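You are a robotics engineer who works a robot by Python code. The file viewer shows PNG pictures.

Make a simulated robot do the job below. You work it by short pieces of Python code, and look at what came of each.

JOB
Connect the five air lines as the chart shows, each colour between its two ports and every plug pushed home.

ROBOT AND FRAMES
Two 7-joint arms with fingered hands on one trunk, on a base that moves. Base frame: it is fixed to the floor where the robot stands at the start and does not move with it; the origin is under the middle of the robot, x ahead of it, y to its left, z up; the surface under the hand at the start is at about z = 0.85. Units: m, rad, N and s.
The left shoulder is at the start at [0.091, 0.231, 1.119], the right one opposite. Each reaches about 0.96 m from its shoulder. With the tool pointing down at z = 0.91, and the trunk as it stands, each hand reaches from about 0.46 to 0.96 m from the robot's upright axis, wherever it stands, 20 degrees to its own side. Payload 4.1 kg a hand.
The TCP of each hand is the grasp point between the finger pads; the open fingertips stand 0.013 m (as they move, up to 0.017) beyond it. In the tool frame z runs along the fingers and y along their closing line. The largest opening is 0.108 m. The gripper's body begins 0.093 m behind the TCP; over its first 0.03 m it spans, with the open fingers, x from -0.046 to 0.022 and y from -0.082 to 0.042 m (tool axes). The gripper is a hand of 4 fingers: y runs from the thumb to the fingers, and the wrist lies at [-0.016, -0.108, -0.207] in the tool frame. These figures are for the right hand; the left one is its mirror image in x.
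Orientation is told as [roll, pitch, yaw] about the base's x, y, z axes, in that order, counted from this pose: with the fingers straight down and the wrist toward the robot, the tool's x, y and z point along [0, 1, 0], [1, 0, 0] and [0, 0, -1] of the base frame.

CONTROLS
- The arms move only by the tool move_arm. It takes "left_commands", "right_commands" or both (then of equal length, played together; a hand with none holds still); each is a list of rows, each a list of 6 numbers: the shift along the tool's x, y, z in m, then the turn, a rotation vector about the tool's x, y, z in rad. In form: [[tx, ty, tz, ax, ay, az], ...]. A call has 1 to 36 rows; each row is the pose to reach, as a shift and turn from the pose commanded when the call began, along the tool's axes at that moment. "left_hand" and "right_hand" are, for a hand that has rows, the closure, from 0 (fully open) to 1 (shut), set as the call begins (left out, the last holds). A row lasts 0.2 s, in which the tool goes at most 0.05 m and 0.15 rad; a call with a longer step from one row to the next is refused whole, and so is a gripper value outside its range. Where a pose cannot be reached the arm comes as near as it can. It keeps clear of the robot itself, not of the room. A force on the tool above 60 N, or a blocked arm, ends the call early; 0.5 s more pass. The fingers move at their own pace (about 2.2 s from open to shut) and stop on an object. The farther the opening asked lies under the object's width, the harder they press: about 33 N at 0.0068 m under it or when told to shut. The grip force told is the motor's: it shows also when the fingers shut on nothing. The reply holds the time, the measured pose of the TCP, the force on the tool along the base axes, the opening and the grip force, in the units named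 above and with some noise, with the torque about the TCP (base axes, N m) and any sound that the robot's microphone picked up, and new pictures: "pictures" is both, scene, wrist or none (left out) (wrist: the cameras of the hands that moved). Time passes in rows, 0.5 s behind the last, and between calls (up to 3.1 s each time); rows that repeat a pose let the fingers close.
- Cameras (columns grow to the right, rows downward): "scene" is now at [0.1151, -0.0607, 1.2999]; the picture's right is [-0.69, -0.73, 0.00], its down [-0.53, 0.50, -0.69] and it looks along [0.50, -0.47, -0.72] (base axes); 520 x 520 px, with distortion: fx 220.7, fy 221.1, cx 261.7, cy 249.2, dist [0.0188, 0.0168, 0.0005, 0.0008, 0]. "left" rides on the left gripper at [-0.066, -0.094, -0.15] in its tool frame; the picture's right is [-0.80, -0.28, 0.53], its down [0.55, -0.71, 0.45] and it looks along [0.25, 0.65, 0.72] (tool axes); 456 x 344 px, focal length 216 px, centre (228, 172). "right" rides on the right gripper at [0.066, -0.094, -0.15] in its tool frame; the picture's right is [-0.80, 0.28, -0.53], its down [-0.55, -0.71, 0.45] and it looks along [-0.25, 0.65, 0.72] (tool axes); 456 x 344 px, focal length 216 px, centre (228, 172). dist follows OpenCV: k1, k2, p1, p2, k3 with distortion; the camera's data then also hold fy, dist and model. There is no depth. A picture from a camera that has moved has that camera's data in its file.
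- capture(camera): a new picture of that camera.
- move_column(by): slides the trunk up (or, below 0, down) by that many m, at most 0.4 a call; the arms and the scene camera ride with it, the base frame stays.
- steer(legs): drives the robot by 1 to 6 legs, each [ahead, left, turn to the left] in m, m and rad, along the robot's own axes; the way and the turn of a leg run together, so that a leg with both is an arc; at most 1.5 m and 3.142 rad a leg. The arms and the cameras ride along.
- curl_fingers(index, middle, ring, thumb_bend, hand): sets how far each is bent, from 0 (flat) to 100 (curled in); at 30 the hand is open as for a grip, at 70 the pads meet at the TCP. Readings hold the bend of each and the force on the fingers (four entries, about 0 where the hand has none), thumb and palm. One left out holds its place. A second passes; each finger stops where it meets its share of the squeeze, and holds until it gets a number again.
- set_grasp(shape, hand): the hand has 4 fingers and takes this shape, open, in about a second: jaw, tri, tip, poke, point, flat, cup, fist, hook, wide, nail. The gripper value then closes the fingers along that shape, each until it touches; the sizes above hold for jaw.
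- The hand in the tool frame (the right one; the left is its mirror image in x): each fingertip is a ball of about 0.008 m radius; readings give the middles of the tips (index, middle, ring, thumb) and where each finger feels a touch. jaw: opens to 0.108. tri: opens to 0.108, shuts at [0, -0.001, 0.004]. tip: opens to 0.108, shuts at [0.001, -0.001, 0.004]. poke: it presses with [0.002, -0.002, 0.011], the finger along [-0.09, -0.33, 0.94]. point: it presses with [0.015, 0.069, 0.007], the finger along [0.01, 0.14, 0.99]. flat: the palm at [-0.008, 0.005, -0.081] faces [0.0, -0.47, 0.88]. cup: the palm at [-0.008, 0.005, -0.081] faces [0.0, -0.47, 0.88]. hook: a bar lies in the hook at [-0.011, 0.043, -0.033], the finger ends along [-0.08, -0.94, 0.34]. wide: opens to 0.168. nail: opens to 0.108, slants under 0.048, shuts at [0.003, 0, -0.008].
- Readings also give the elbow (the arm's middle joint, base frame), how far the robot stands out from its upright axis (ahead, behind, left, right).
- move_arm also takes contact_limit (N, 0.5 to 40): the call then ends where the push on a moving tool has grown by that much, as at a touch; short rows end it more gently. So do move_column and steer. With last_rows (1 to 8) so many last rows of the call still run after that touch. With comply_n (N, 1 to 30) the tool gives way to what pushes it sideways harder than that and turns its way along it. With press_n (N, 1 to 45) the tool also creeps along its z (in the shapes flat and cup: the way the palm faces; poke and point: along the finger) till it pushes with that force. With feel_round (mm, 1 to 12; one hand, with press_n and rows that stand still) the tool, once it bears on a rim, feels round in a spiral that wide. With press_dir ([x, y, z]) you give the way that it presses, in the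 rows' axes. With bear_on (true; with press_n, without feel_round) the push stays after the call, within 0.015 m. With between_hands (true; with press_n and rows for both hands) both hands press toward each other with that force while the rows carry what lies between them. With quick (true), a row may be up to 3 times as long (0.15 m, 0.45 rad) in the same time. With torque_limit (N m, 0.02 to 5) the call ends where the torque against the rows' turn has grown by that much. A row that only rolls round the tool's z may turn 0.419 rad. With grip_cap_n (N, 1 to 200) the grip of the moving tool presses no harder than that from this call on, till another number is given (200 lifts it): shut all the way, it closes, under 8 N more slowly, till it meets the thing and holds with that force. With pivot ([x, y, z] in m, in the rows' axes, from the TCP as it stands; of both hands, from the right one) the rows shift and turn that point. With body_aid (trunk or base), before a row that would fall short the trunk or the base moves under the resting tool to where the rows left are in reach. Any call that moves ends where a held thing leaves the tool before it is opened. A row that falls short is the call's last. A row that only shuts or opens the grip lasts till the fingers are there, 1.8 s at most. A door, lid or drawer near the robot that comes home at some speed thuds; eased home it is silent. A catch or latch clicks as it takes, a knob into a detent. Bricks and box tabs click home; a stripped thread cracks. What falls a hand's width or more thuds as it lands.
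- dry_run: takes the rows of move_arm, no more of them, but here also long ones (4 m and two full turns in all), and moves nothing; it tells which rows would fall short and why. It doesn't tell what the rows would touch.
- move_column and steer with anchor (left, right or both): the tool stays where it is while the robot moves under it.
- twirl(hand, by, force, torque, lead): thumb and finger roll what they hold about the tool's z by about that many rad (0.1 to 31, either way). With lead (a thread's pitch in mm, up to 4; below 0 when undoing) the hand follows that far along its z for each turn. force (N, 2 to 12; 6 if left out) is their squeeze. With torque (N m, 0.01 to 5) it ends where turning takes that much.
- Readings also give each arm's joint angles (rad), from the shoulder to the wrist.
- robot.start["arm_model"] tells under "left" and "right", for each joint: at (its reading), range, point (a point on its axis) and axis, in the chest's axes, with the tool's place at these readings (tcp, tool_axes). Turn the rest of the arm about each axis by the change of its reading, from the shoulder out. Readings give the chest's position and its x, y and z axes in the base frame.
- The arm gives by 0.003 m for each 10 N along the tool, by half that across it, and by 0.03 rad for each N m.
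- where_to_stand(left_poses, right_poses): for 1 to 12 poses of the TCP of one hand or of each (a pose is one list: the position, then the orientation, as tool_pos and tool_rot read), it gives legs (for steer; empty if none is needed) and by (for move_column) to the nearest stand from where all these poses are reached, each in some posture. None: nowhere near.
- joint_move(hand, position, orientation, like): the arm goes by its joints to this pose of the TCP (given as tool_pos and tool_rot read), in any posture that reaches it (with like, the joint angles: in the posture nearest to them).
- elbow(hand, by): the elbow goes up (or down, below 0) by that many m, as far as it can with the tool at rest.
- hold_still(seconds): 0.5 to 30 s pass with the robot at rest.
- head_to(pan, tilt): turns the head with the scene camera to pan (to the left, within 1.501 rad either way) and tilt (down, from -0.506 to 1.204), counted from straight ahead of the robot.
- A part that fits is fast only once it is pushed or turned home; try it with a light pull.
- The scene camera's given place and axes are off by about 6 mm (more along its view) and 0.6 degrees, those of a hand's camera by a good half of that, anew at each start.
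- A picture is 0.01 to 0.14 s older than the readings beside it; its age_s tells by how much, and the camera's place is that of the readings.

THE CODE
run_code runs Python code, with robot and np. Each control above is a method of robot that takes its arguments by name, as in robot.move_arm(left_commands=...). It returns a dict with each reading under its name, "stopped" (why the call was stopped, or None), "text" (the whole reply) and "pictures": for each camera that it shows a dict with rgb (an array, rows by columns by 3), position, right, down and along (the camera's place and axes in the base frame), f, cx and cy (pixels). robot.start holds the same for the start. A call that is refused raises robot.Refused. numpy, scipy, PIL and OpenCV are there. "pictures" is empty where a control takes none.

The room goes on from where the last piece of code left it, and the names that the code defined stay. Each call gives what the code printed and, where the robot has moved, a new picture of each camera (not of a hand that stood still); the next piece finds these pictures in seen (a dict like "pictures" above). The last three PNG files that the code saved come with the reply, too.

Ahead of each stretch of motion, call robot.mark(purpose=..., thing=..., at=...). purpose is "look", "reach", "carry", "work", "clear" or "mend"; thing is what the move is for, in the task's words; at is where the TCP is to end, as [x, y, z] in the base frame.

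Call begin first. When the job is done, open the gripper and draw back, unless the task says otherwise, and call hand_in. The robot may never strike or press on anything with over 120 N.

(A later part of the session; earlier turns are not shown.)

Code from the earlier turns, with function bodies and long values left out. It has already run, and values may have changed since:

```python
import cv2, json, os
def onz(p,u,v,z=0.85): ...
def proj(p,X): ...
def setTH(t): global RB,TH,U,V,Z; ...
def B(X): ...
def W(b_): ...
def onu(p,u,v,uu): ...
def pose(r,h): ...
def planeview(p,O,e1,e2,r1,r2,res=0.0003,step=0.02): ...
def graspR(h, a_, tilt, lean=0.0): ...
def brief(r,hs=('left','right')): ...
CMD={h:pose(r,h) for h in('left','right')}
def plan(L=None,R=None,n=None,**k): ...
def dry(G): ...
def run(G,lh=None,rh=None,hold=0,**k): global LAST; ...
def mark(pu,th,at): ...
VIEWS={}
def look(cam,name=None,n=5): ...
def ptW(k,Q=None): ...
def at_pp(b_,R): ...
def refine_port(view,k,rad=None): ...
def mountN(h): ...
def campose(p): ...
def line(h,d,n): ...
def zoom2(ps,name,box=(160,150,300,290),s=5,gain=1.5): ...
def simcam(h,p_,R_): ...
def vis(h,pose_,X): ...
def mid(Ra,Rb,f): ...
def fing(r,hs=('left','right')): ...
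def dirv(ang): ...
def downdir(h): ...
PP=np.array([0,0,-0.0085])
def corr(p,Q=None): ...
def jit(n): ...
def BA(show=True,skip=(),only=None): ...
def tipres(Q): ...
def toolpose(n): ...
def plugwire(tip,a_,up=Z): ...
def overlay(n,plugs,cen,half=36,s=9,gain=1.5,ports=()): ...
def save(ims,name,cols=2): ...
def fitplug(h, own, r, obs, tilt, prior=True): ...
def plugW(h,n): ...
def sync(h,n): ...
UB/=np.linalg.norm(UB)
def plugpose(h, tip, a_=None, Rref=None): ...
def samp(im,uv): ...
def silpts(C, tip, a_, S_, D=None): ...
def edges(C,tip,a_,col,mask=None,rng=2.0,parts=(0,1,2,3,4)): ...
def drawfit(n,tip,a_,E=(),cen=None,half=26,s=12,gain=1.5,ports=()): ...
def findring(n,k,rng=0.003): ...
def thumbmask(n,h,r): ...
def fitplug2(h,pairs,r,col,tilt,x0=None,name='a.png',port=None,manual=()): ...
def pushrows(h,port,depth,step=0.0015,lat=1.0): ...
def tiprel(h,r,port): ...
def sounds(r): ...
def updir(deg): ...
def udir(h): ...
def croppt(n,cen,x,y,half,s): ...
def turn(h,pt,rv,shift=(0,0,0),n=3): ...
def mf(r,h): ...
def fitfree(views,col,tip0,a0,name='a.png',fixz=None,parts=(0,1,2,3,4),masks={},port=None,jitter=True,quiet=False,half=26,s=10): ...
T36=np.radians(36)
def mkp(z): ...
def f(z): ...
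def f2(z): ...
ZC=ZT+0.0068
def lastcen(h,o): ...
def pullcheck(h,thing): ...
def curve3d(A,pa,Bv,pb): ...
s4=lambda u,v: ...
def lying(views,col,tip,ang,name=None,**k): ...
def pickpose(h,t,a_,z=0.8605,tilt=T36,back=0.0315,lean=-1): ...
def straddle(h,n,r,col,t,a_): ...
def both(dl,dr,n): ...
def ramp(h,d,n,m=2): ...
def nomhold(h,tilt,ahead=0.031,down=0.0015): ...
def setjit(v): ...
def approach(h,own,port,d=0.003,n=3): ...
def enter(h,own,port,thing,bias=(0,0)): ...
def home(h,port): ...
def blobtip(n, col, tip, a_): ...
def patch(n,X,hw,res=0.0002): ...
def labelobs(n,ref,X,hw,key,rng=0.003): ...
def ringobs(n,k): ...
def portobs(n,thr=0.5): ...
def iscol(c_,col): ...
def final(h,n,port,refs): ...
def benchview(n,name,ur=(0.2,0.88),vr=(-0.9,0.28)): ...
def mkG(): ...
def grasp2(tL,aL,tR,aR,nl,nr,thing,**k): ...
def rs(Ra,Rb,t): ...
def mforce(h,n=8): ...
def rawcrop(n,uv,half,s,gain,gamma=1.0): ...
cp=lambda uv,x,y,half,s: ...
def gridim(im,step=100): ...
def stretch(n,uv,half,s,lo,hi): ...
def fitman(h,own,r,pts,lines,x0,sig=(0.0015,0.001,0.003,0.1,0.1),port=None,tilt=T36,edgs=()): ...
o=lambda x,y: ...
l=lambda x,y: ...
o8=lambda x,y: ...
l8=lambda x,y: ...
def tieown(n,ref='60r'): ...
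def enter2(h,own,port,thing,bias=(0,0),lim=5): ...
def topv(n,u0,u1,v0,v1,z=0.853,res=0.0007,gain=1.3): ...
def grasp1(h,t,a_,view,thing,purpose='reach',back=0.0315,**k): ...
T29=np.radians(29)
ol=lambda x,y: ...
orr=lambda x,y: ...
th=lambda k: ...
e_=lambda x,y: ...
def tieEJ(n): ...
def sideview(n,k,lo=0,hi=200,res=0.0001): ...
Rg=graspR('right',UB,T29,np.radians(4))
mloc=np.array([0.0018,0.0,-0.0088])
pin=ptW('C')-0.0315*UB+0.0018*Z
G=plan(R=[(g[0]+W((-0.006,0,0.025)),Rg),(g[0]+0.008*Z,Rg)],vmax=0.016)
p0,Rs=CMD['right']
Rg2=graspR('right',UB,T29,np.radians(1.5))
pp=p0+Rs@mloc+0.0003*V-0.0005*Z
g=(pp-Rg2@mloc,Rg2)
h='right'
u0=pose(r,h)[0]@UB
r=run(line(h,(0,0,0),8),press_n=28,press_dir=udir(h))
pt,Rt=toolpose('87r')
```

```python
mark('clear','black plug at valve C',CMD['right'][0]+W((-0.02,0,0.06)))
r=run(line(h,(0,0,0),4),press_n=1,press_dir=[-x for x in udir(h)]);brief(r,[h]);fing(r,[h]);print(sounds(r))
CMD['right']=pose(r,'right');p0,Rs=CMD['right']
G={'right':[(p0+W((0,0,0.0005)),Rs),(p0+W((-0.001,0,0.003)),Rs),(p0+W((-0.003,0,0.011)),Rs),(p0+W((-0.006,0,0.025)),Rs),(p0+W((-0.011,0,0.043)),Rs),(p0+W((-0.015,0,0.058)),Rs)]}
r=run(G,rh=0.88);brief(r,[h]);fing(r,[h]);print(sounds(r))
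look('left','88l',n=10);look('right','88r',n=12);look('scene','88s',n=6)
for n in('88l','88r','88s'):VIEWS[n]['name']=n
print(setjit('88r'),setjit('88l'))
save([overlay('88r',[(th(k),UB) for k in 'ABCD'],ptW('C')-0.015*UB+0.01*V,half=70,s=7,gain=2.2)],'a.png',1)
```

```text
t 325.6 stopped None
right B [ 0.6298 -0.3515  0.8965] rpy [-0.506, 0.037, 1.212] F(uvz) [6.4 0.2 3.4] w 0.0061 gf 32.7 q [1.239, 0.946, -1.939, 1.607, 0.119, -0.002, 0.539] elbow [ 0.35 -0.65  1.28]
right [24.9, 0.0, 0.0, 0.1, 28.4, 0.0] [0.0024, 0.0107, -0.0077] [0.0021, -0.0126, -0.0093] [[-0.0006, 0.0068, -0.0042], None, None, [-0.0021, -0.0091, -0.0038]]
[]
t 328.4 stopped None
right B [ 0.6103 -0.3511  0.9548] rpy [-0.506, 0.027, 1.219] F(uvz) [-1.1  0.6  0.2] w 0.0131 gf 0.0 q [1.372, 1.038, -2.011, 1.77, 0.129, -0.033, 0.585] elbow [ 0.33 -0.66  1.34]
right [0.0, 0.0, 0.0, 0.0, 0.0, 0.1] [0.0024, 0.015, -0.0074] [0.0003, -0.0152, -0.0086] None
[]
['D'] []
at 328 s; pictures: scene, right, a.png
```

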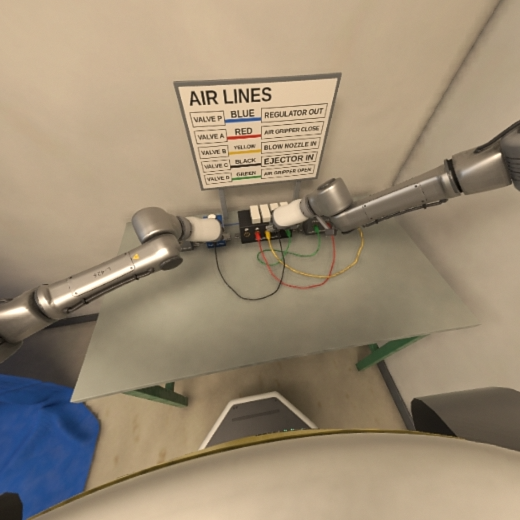

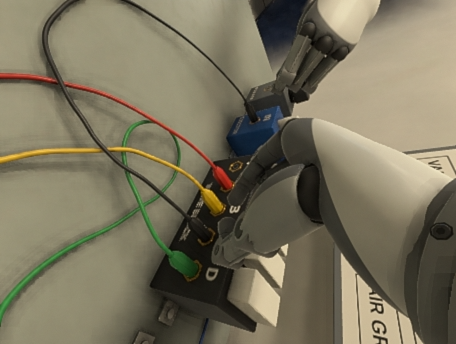

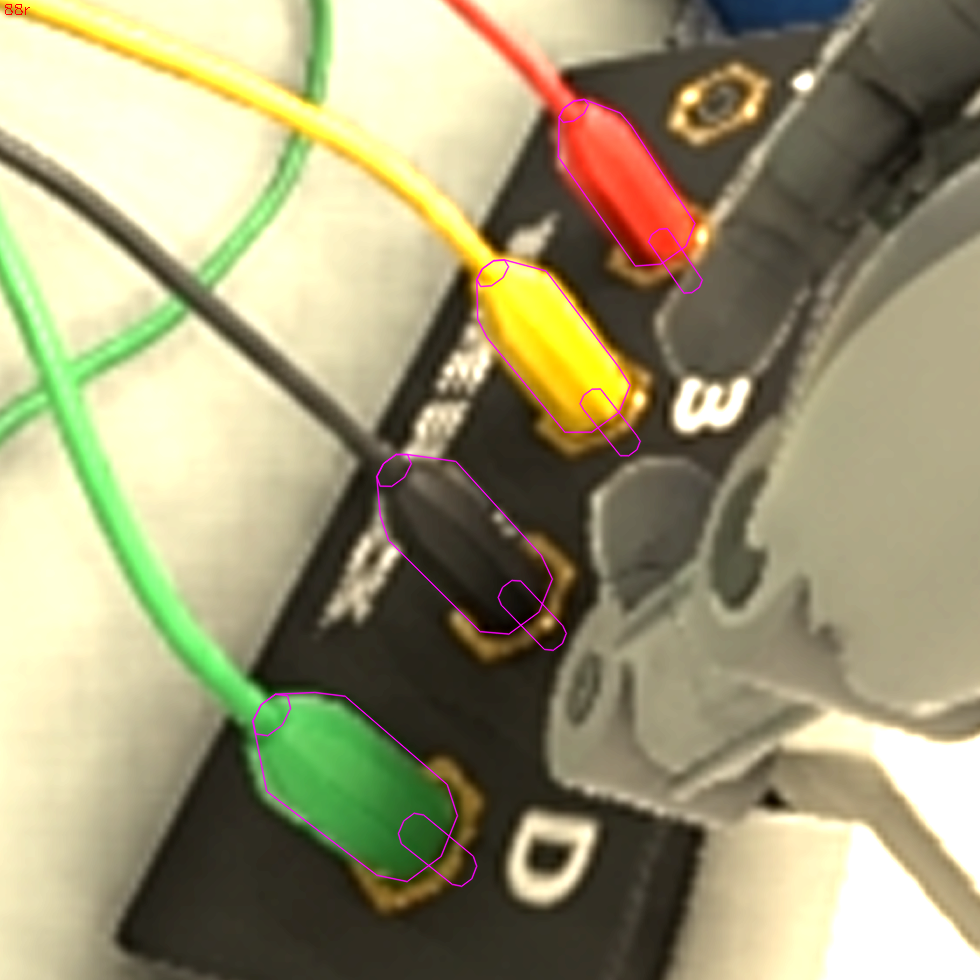

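```python
def sees(n,X,m=15):
    C=VIEWS[n];d=X-C['position']
    if d@C['along']<=0: return False
    uv=proj(C,X)[0];H_,W_=C['rgb'].shape[:2]
    return m<uv[0]<W_-m and m<uv[1]<H_-m
def bluecount(n,X,hw=14):
    C=VIEWS[n];u,v=proj(C,X)[0].astype(int);c=C['rgb'][max(0,v-hw):v+hw,max(0,u-hw):u+hw].astype(int)
    return int(((c[...,2]>c[...,0]+25)&(c[...,2]>c[...,1]+8)).sum())
for nm,X in(('R',W((0.785,-0.59,ZC))),('L',W((0.757,0.0,ZC)))):
    L_=[(n,bluecount(n,X),B(VIEWS[n]['position']).round(2).tolist()) for n in VIEWS if sees(n,X)]
    print(nm,[x for x in L_ if x[1]>8])
```

```text
R [('37r', 228, [0.48, -0.65, 0.97]), ('38r', 304, [0.49, -0.66, 0.97]), ('39r', 378, [0.5, -0.66, 0.97]), ('40r', 194, [0.47, -0.63, 1.05]), ('41r', 197, [0.47, -0.63, 1.05]), ('42r', 201, [0.47, -0.63, 1.05]), ('48r', 238, [0.46, -0.66, 1.05]), ('49r', 242, [0.46, -0.66, 1.05]), ('50r', 240, [0.46, -0.66, 1.05])]
L [('0r', 105, [0.44, -0.37, 1.28]), ('1r', 85, [0.44, -0.37, 1.28]), ('2l', 39, [0.47, -0.15, 1.08]), ('3l', 74, [0.48, -0.17, 0.98]), ('4l', 72, [0.48, -0.17, 0.97]), ('5l', 51, [0.47, -0.17, 1.0]), ('7l', 62, [0.48, -0.14, 1.0]), ('11l', 51, [0.48, -0.14, 0.97]), ('12l', 46, [0.48, -0.14, 0.99]), ('13r', 259, [0.5, -0.6, 1.02]), ('14r', 186, [0.51, -0.6, 1.02]), ('15r', 177, [0.52, -0.6, 1.02]), ('16r', 147, [0.52, -0.59, 1.02]), ('17r', 219, [0.51, -0.59, 1.01]), ('18r', 221, [0.51, -0.6, 1.01]), ('19r', 171, [0.52, -0.6, 1.01]), ('20r', 272, [0.5, -0.59, 1.0]), ('21r', 332, [0.5, -0.58, 1.0]), ('22r', 310, [0.5, -0.58, 1.01]), ('23r', 282, [0.5, -0.58, 1.01]), ('24r', 235, [0.51, -0.58, 1.01]), ('25r', 238, [0.51, -0.58, 1.01]), ('26r', 225, [0.51, -0.58, 1.01]), ('28r', 150, [0.47, -0.62, 1.05]), ('29r', 312, [0.47, -0.62, 1.05]), ('34r', 407, [0.47, -0.62, 1.05]), ('37r',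 234, [0.48, -0.65, 0.97]), ('38r', 192, [0.49, -0.66, 0.97]), ('39r', 118, [0.5, -0.66, 0.97]), ('43l', 150, [0.32, -0.28, 0.97]), ('44l', 118, [0.32, -0.28, 0.95]), ('45r', 43, [0.48, -0.75, 0.99]), ('46r', 16, [0.49, -0.75, 1.0]), ('50r', 54, [0.46, -0.66, 1.05]), ('53r', 616, [0.48, -0.45, 0.97]), ('54r', 587, [0.49, -0.46, 0.98]), ('55r', 595, [0.49, -0.46, 0.98]), ('56r', 354, [0.49, -0.44, 0.99]), ('57r', 355, [0.49, -0.44, 0.99]), ('58r', 382, [0.48, -0.44, 1.0]), ('59r', 414, [0.49, -0.44, 0.99]), ('60r', 415, [0.49, -0.44, 0.99]), ('61r', 675, [0.47, -0.43, 0.99]), ('62r', 611, [0.48, -0.43, 0.99]), ('63r', 626, [0.48, -0.43, 0.99]), ('65r', 489, [0.38, -0.51, 0.95]), ('67r', 361, [0.49, -0.44, 0.99]), ('68r', 411, [0.49, -0.44, 0.99]), ('69r', 409, [0.49, -0.44, 0.99]), ('70r', 255, [0.37, -0.53, 0.94]), ('71r', 320, [0.37, -0.53, 0.95]), ('73r', 175, [0.49, -0.44, 1.01]), ('74r', 271, [0.5, -0.44, 1.01]), ('75r', 346, [0.51, -0.44, 1.01]), ('76r', 384, [0.51, -0.44, 1.01]), ('77r', 400, [0.51, -0.44, 1.01]), ('78r', 388, [0.51, -0.44, 1.01]), ('80r', 564, [0.46, -0.43, 1.04]), ('81r', 609, [0.46, -0.43, 1.04]), ('82r', 567, [0.46, -0.43, 1.04]), ('83r', 482, [0.46, -0.43, 1.04]), ('84r', 448, [0.46, -0.43, 1.04]), ('85r', 540, [0.46, -0.43, 1.04]), ('86r', 384, [0.5, -0.44, 1.0]), ('87r', 536, [0.5, -0.44, 1.0]), ('88r', 539, [0.48, -0.44, 1.06])]
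at 328 s; pictures: none, as the robot has not moved
```

```python
sync('left','88l');sync('right','88r')
rad=np.radians
def bluepose(h,u,v,z,tilt,lean): return at_pp((u,v,z),graspR(h,V if h=='left' else -V,rad(tilt),rad(lean)))
HL=bluepose('left',0.69,0.0,1.03,5,5);HR=bluepose('right',0.70,-0.59,1.03,0,5)
PL=bluepose('left',0.757,-0.005,0.8615,5,12);PR=bluepose('right',0.785,-0.588,0.8615,0,8)
G={'left':[HL,bluepose('left',0.757,-0.005,1.0,5,12),PL],'right':[HR,bluepose('right',0.785,-0.588,1.0,0,8),PR]}
print(dry(G))
```

```text
right hand would fall short: row 3 (row 3: the arm is stretched; short by 0.022 m and 0.0 rad; the last pose is in reach with the trunk moved by -0.05 m; with body_aid the robot looks for a place from which the rows are in reach)
left fingertips at the last pose, as now bent (base frame): [[0.728, -0.273, 0.857], [0.717, -0.26, 0.906], [0.721, -0.244, 0.917], [0.692, -0.258, 0.868]]
right fingertips at the last pose, as now bent (base frame): [[0.551, -0.824, 0.858], [0.535, -0.83, 0.905], [0.527, -0.846, 0.914], [0.523, -0.815, 0.865]]
at 328 s; pictures: scene
```

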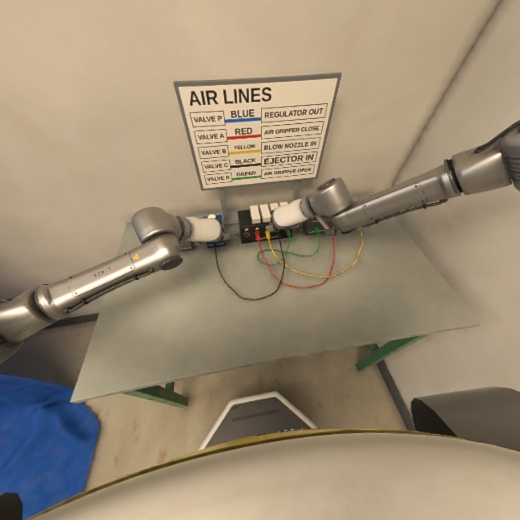

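```python
RL0=CMD['left'][1];RR0=CMD['right'][1]
Lw=[at_pp((0.605,-0.10,1.01),rs(RL0,HL[1],0.25)),at_pp((0.65,-0.04,1.035),rs(RL0,HL[1],0.7)),HL]
Rw=[at_pp((0.605,-0.39,1.01),rs(RR0,HR[1],0.25)),at_pp((0.65,-0.52,1.04),rs(RR0,HR[1],0.7)),HR]
G=plan(L=Lw,R=Rw,vmax=0.035,wmax=0.115)
print(len(G['left']),dry(G).split('\n')[0])
mark('reach','blue line plugs',HR[0])
r=run(G,lh=0.76,rh=0.76);brief(r)
look('left','89l',n=10);look('right','89r',n=10);look('scene','89s',n=6)
for n in('89l','89r','89s'):VIEWS[n]['name']=n
save([cv2.resize(VIEWS[n]['rgb'],None,fx=2,fy=2,interpolation=cv2.INTER_CUBIC) for n in('89l','89r')],'a.png',2)
```

```text
15 every row is in reach
t 332.0 stopped None
left B [0.6905 0.0012 1.0226] rpy [0.087, 0.088, -0.351] F(uvz) [-0.5 -0.3 -0.6] w 0.0261 gf 0.0 q [0.778, 0.447, -0.545, 1.63, 0.384, -1.635, 0.689] elbow [0.33 0.17 1.1 ]
right B [ 0.6986 -0.5902  1.0224] rpy [0.003, 0.086, -0.348] F(uvz) [-0.1  0.3  0. ] w 0.0248 gf 0.1 q [1.607, 1.145, -2.133, 1.564, 1.246, -0.44, 1.056] elbow [ 0.32 -0.67  1.42]
at 332 s; pictures: scene, right, left, a.png
```

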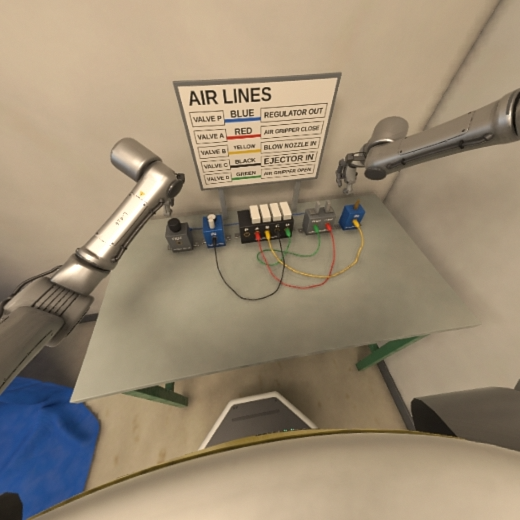

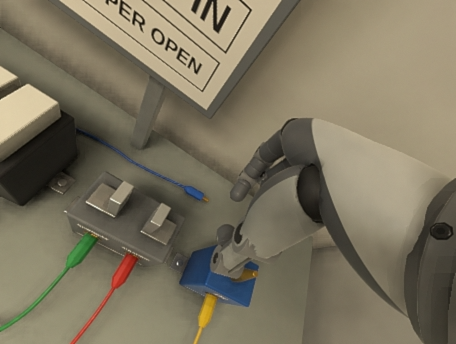

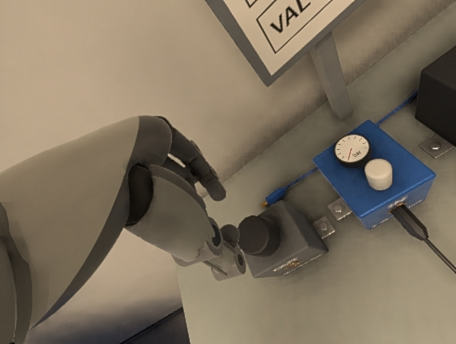

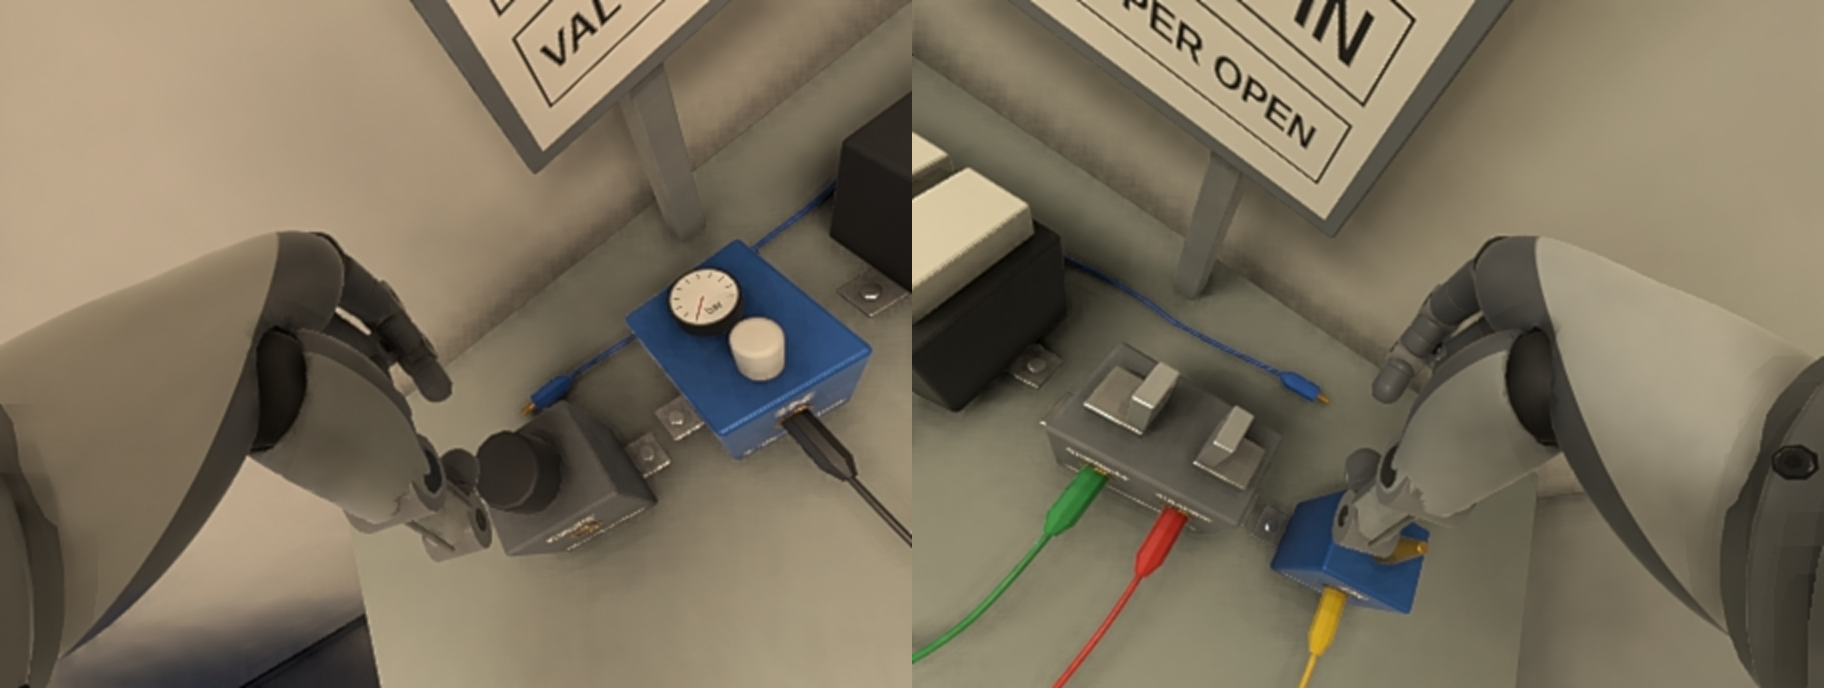

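```python
Cl=corr(VIEWS['89l']);Cr=corr(VIEWS['89r'])
def two(C,tip,rear):
    tp=onz(C,*tip,ZC);rr=onz(C,*rear,ZC);return tp,(tp-rr)/np.linalg.norm(tp-rr)
tL,aL=two(Cl,(262,205),(286.5,187.5));tR,aR=two(Cr,(207.5,201),(184.5,187))
tL,aL,i1=fitfree(['89l'],'blue',tL,aL,fixz=ZC,name=None,half=20,s=12,jitter=False)
tR,aR,i2=fitfree(['89r'],'blue',tR,aR,fixz=ZC,name=None,half=20,s=12,jitter=False)
save(i1+i2,'a.png',2)
save([topv('89l',0.62,0.92,-0.2,0.1,z=0.8503,res=0.0004,gain=1.6),topv('89r',0.62,0.92,-0.73,-0.43,z=0.8503,res=0.0004,gain=1.6)],'b.png',2)
save([topv('89l',0.62,0.80,-0.2,0.1,z=0.941,res=0.0004,gain=2),topv('89r',0.62,0.80,-0.73,-0.43,z=0.941,res=0.0004,gain=1.7)],'c.png',2)
```

```text
tip [0.7558 0.0227 0.8571] a [-0.044  0.999 -0.   ] yaw 92.5 n [49] rms 0.43 
tip [ 0.7874 -0.6127  0.8571] a [ 0.054 -0.999 -0.   ] yaw -86.9 n [55] rms 0.48
at 332 s; pictures: a.png, b.png, c.png
```

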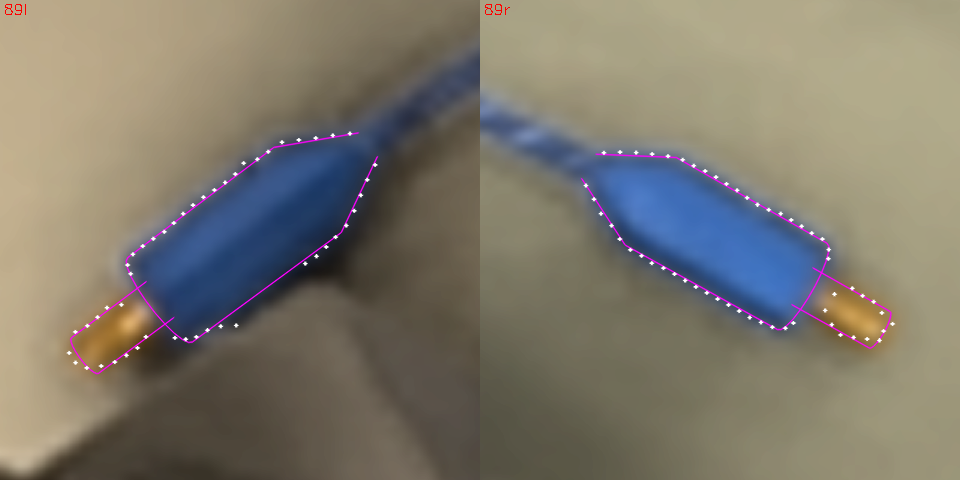

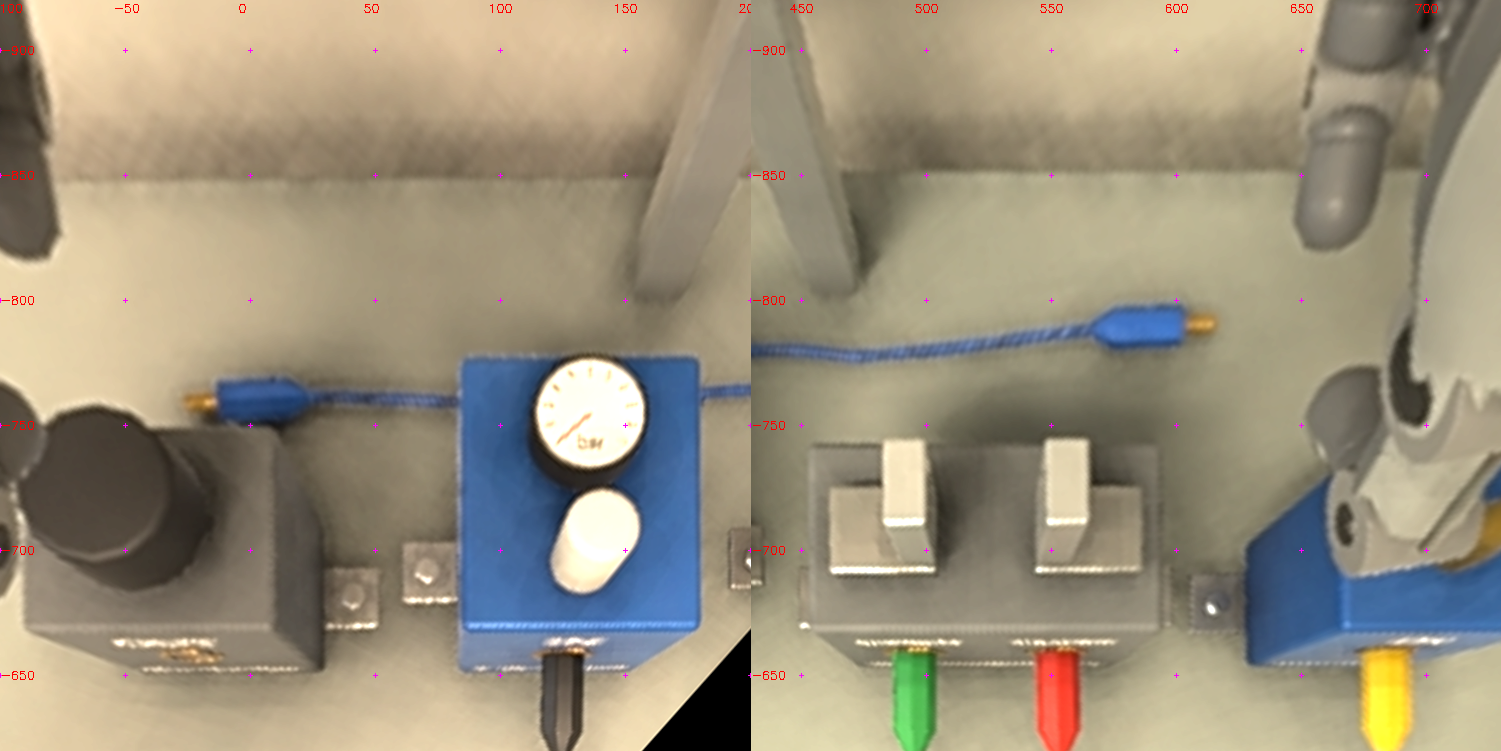

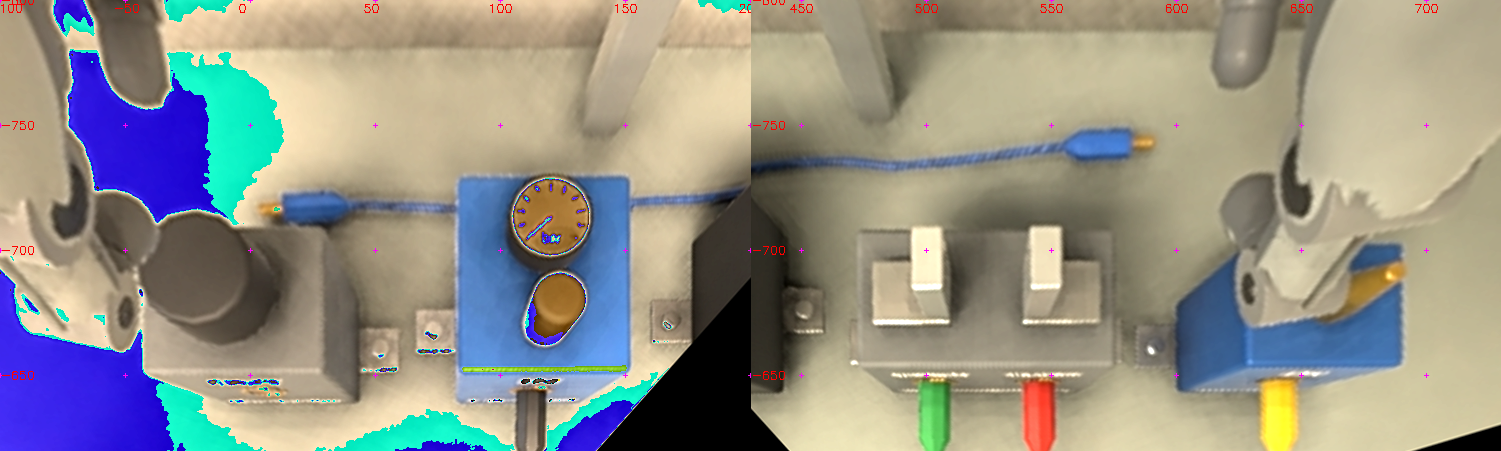

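```python
ims=[]
for n,x0_ in(('89l',0.0),('83l',0.0)):
    pt,Rt=toolpose(n)
    im=planeview(corr(VIEWS[n]),pt+Rt[:,0]*x0_,Rt[:,1],Rt[:,2],(-0.10,0.07),(-0.16,0.02),res=0.00025,step=0.01)
    ims.append(np.clip(im*1.6,0,255).astype(np.uint8))
save(ims,'a.png',2)
pl=toolpose('89l')[0];pr=toolpose('89r')[0]
save([overlay('89s',[],pl+0.07*Z,half=50,s=7,gain=1.1),overlay('89s',[],pr+0.07*Z,half=50,s=7,gain=1.1)],'b.png',2)
```

```text
at 332 s; pictures: a.png, b.png
```

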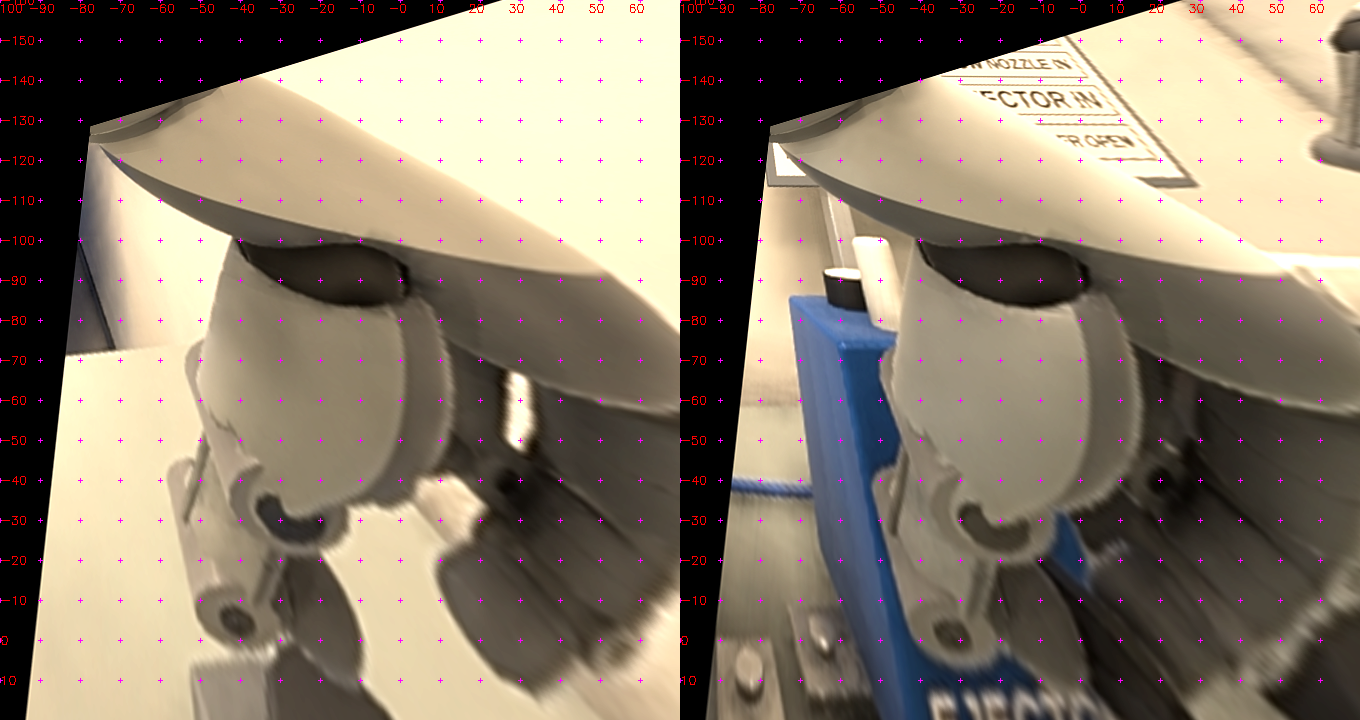

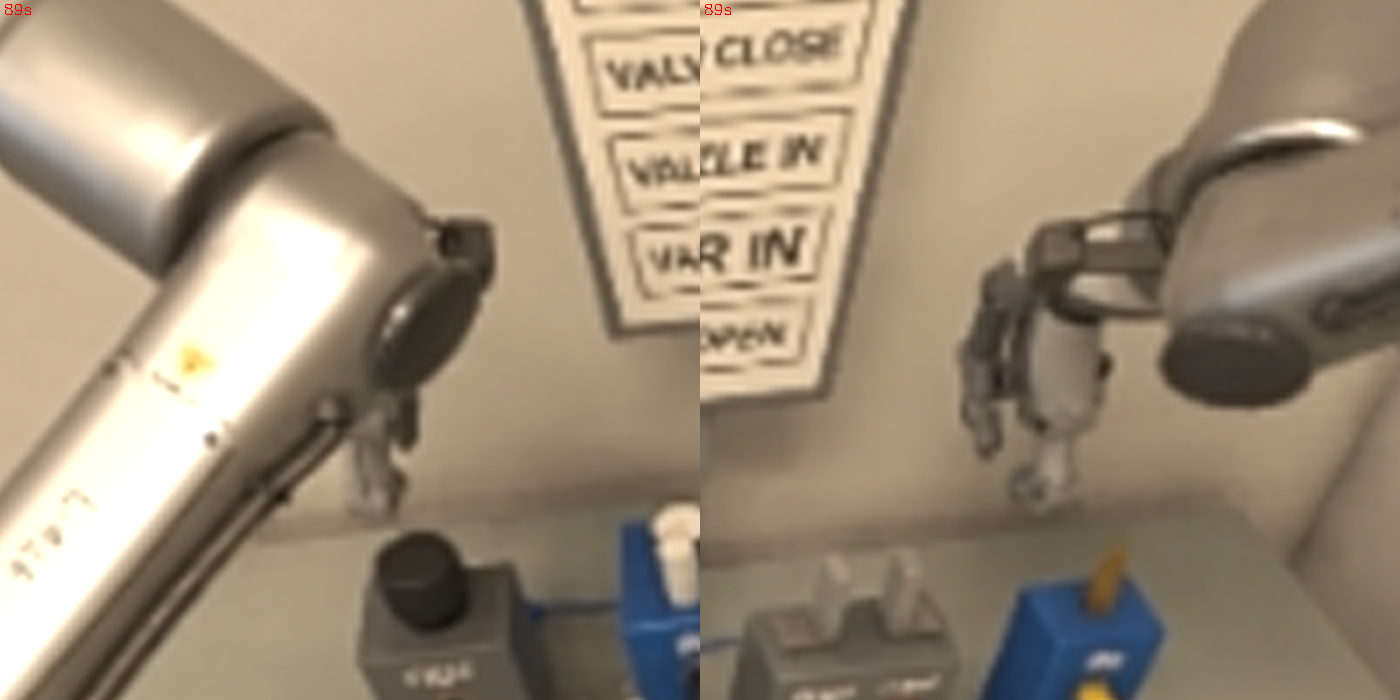

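```python
save([gridim(rawcrop('89l',(267,86),20,10,1.6)),gridim(rawcrop('89r',(210,118),20,10,1.6)),gridim(rawcrop('89s',(200,192),20,10,1.1)),gridim(rawcrop('89s',(316,178),20,10,1.1))],'a.png',4)
for n,uv in(('89l',(267,86)),('89r',(210,118))):
    for u_ in(0.785,0.795,0.805): print(n,u_,B(onu(corr(VIEWS[n]),*uv,u_)))
for n in('88l','85l','88r','80r'):
    print(n,proj(corr(VIEWS[n]),[W((0.795,-0.09,1.01)),W((0.795,-0.53,1.01))]).round())
```

```text
89l 0.785 [ 0.785  -0.0927  1.0172]
89l 0.795 [ 0.795  -0.0934  1.0084]
89l 0.805 [ 0.805  -0.0942  0.9996]
89r 0.785 [ 0.785  -0.5324  1.0214]
89r 0.795 [ 0.795  -0.5329  1.0117]
89r 0.805 [ 0.805  -0.5333  1.0021]
88l [[145. 329.]
 [138. 126.]]
85l [[145. 329.]
 [138. 126.]]
88r [[334. 159.]
 [332. 577.]]
80r [[317. 173.]
 [301. 592.]]
at 332 s; pictures: a.png
```

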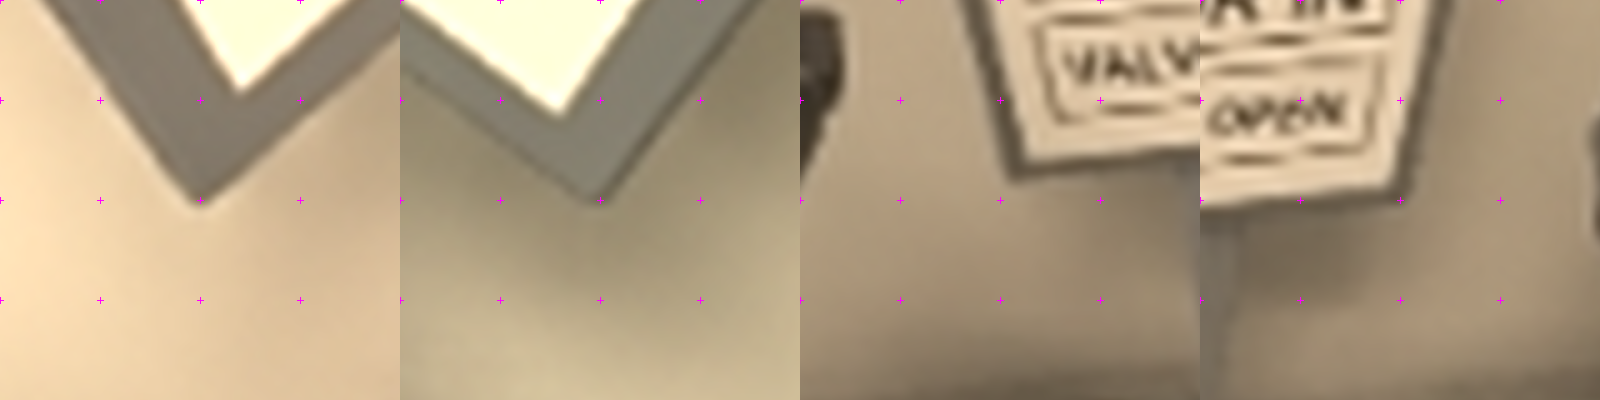

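```python
ims=[]
for n in('71r','65r','48r'):
    ims.append(np.clip(planeview(corr(VIEWS[n]),W((0.671,0,0)),-V,-Z,(0.46,0.70),(-1.03,-0.91),res=0.0003,step=0.01)*1.8,0,255).astype(np.uint8))
ims.append(np.clip(planeview(corr(VIEWS['89r']),W((0.671,0,0)),-V,-Z,(0.46,0.70),(-1.03,-0.91),res=0.0003,step=0.01)*1.8,0,255).astype(np.uint8))
save(ims,'a.png',2)
def camcrop(s_,n):
    C=corr(VIEWS[s_]);K=corr(VIEWS[n]);X=K['position'];im=overlay(s_,[],X,half=16,s=16,gain=1.2);u,v=proj(C,X)[0]
    tf=lambda P:tuple(np.round((proj(C,P)[0]-[u-16,v-16])*16).astype(int).tolist())
    for d,c in((K['along'],(255,0,0)),(K['right'],(0,255,0)),(K['down'],(0,0,255))): cv2.line(im,tf(X),tf(X+0.02*np.array(d)),c,1)
    return im
save([camcrop('63s','63r'),camcrop('64s','64r'),camcrop('89s','89r')],'b.png',3)
```

```text
at 332 s; pictures: a.png, b.png
```

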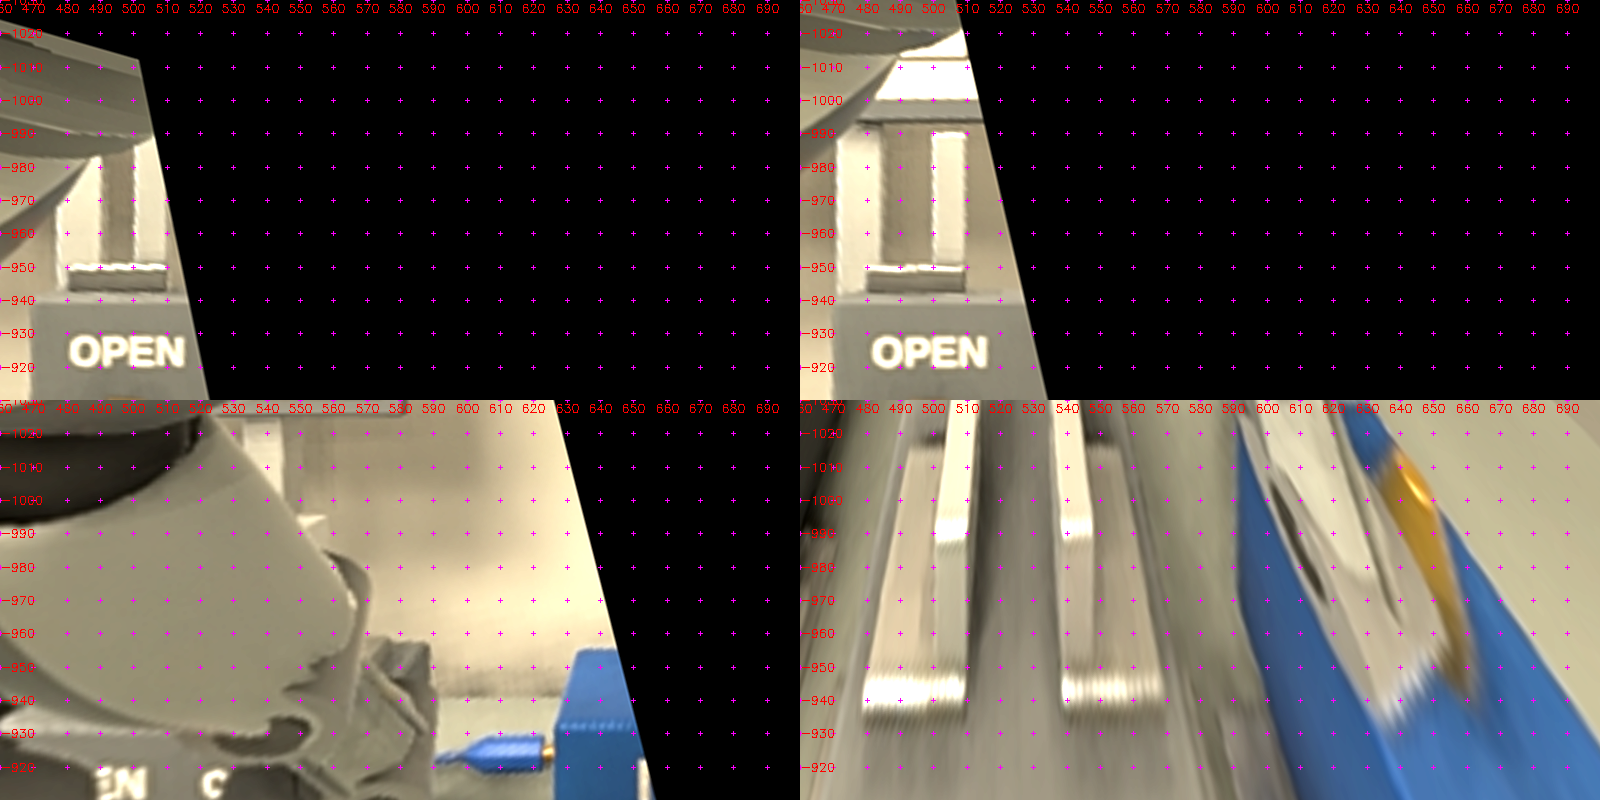

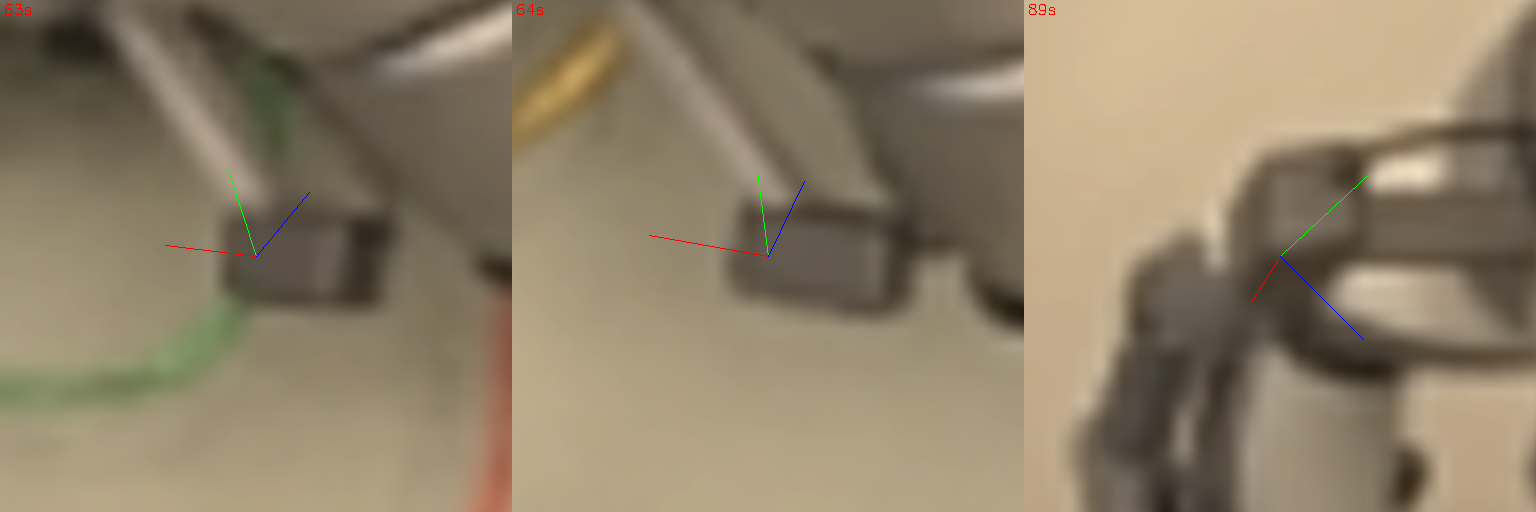

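```python
sync('left','89l');sync('right','89r')
yv=lambda d:np.cos(rad(d))*U+np.sin(rad(d))*V
RRb=graspR('right',yv(-91),rad(-3),rad(3));RLb=graspR('left',yv(91),rad(3),rad(3))
pR=B(tR-0.027*aR)
AR=at_pp((pR[0]-0.003,pR[1],1.025),RRb);AL=at_pp((0.748,-0.048,1.025),RLb)
G=plan(L=[AL],R=[AR],vmax=0.025)
print(len(G['left']),dry(G).split('\n')[0])
mark('reach','blue line plugs',at_pp((pR[0],pR[1],0.935),RRb)[0])
r=run(G);brief(r)
if not r['stopped']:
    r=robot.move_column(by=-0.09,contact_limit=5) if False else robot.move_column(by=-0.09);LAST=r;brief(r);fing(r)
look('left','90l',n=10);look('right','90r',n=10)
for n in('90l','90r'):VIEWS[n]['name']=n
sync('left','90l');sync('right','90r')
tL,aL,i1=fitfree(['90l'],'blue',tL,aL,fixz=ZC,name=None,half=25,s=12,jitter=False)
tR,aR,i2=fitfree(['90r'],'blue',tR,aR,fixz=ZC,name=None,half=25,s=12,jitter=False)
save(i1+i2,'a.png',2)
```

```text
4 every row is in reach
t 333.4 stopped None
left B [ 0.7486 -0.0485  1.0172] rpy [0.053, 0.056, -0.332] F(uvz) [-0.  -0.2  0.4] w 0.0261 gf 0.0 q [0.906, 0.342, -0.581, 1.358, 0.36, -1.491, 0.714] elbow [0.37 0.12 1.12]
right B [ 0.7828 -0.5844  1.0154] rpy [0.051, 0.062, -0.362] F(uvz) [-1.3 -0.4 -0.2] w 0.0248 gf 0.1 q [1.522, 0.93, -1.995, 1.14, 1.716, -0.469, 0.607] elbow [ 0.37 -0.62  1.37]
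t 335.1 stopped None
left B [ 0.7479 -0.0473  0.9282] rpy [0.053, 0.056, -0.332] F(uvz) [ 0.3 -0.2  0.3] w 0.0261 gf 0.1 q [0.906, 0.346, -0.59, 1.356, 0.363, -1.482, 0.721] elbow [0.37 0.12 1.04]
right B [ 0.7827 -0.5854  0.926 ] rpy [0.049, 0.059, -0.365] F(uvz) [0.7 0.1 0.4] w 0.0248 gf 0.1 q [1.52, 0.925, -2.002, 1.133, 1.721, -0.464, 0.606] elbow [ 0.37 -0.62  1.28]
left [0.0, 0.0, 0.0, 0.1, 0.0, 0.0] [-0.0021, 0.0207, -0.007] [0.0001, -0.0209, -0.0091] None
right [0.0, 0.0, 0.1, 0.0, 0.1, 0.1] [0.0024, 0.0213, -0.0071] [-0.0007, -0.0207, -0.0082] None
tip [0.7545 0.0232 0.8571] a [-0.062  0.998 -0.   ] yaw 93.6 n [10] rms 0.36 
tip [ 0.7886 -0.612   0.8571] a [ 0.044 -0.999 -0.   ] yaw -87.5 n [64] rms 0.42
at 335 s; pictures: scene, right, left, a.png
```

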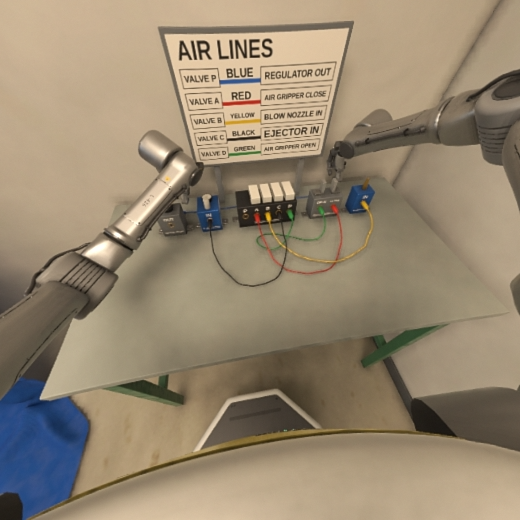

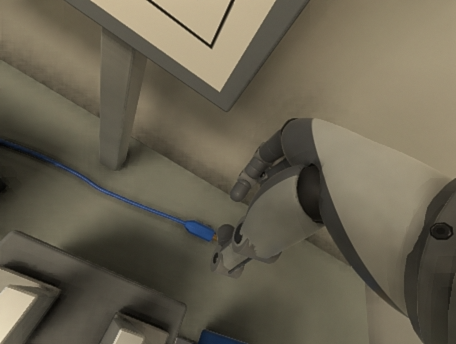

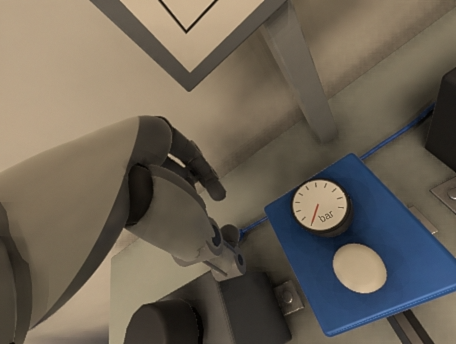

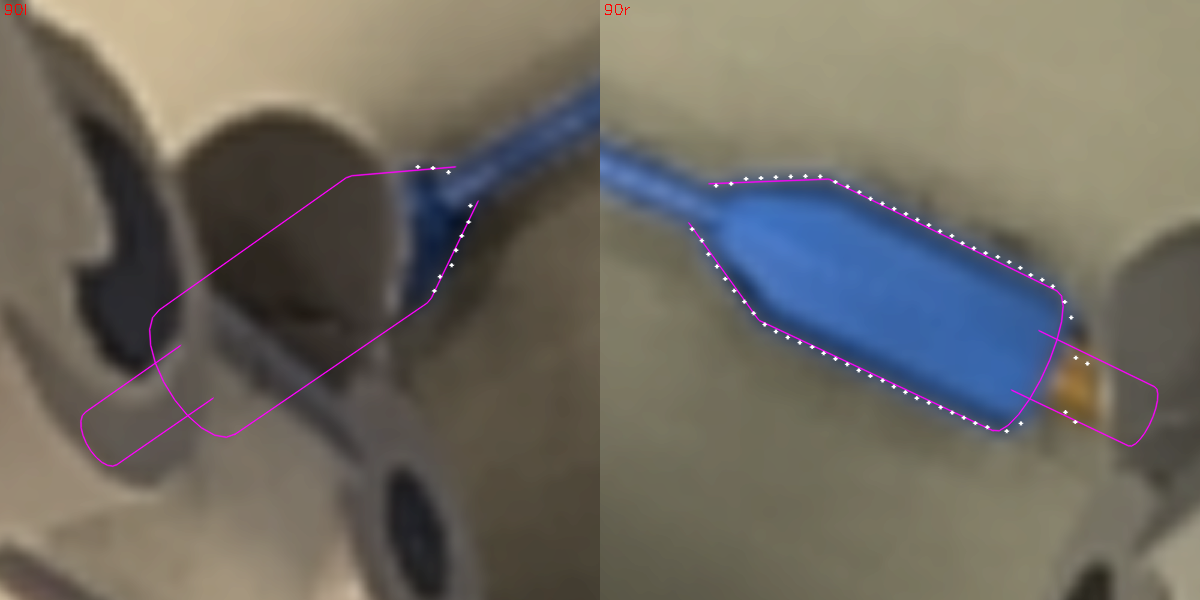

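```python
c_=tR-0.027*aR;RRb=graspR('right',yv(-90),rad(-3),rad(2.5))
g=(np.array([c_[0],c_[1],0.8625])-RRb@PP,RRb)
G1=plan(R=[(g[0]+0.022*Z,RRb)],n=4);print(dry({'right':G1['right']+[g,(g[0]-0.004*Z,RRb),(g[0]-0.045*V+0.015*Z,RRb)]}).split('\n')[0])
mark('reach','blue line, right plug',g[0])
r=run(G1);brief(r,['right'])
r=run(plan(R=[g],n=5),contact_limit=3);brief(r,['right']);fing(r,['right'])
look('right','91r',n=4);VIEWS['91r']['name']='91r'
save([drawfit('91r',tR,aR,half=40,s=8,gain=1.8)],'a.png',1)
```

```text
every row is in reach
t 336.9 stopped None
right B [ 0.7852 -0.5834  0.8763] rpy [0.048, 0.042, -0.354] F(uvz) [-0.6  0.5 -0.1] w 0.0248 gf 0.0 q [1.431, 0.874, -1.995, 1.073, 1.667, -0.386, 0.628] elbow [ 0.37 -0.61  1.25]
t 338.3 stopped None
right B [ 0.7864 -0.583   0.8533] rpy [0.05, 0.042, -0.355] F(uvz) [-0.3  0.4 -0.6] w 0.0248 gf 0.0 q [1.384, 0.84, -1.97, 1.018, 1.674, -0.375, 0.6] elbow [ 0.38 -0.6   1.23]
right [0.0, 0.0, 0.0, 0.1, 0.0, 0.0] [0.0024, 0.0213, -0.0071] [-0.0007, -0.0207, -0.0082] None
at 338 s; pictures: scene, right, a.png
```

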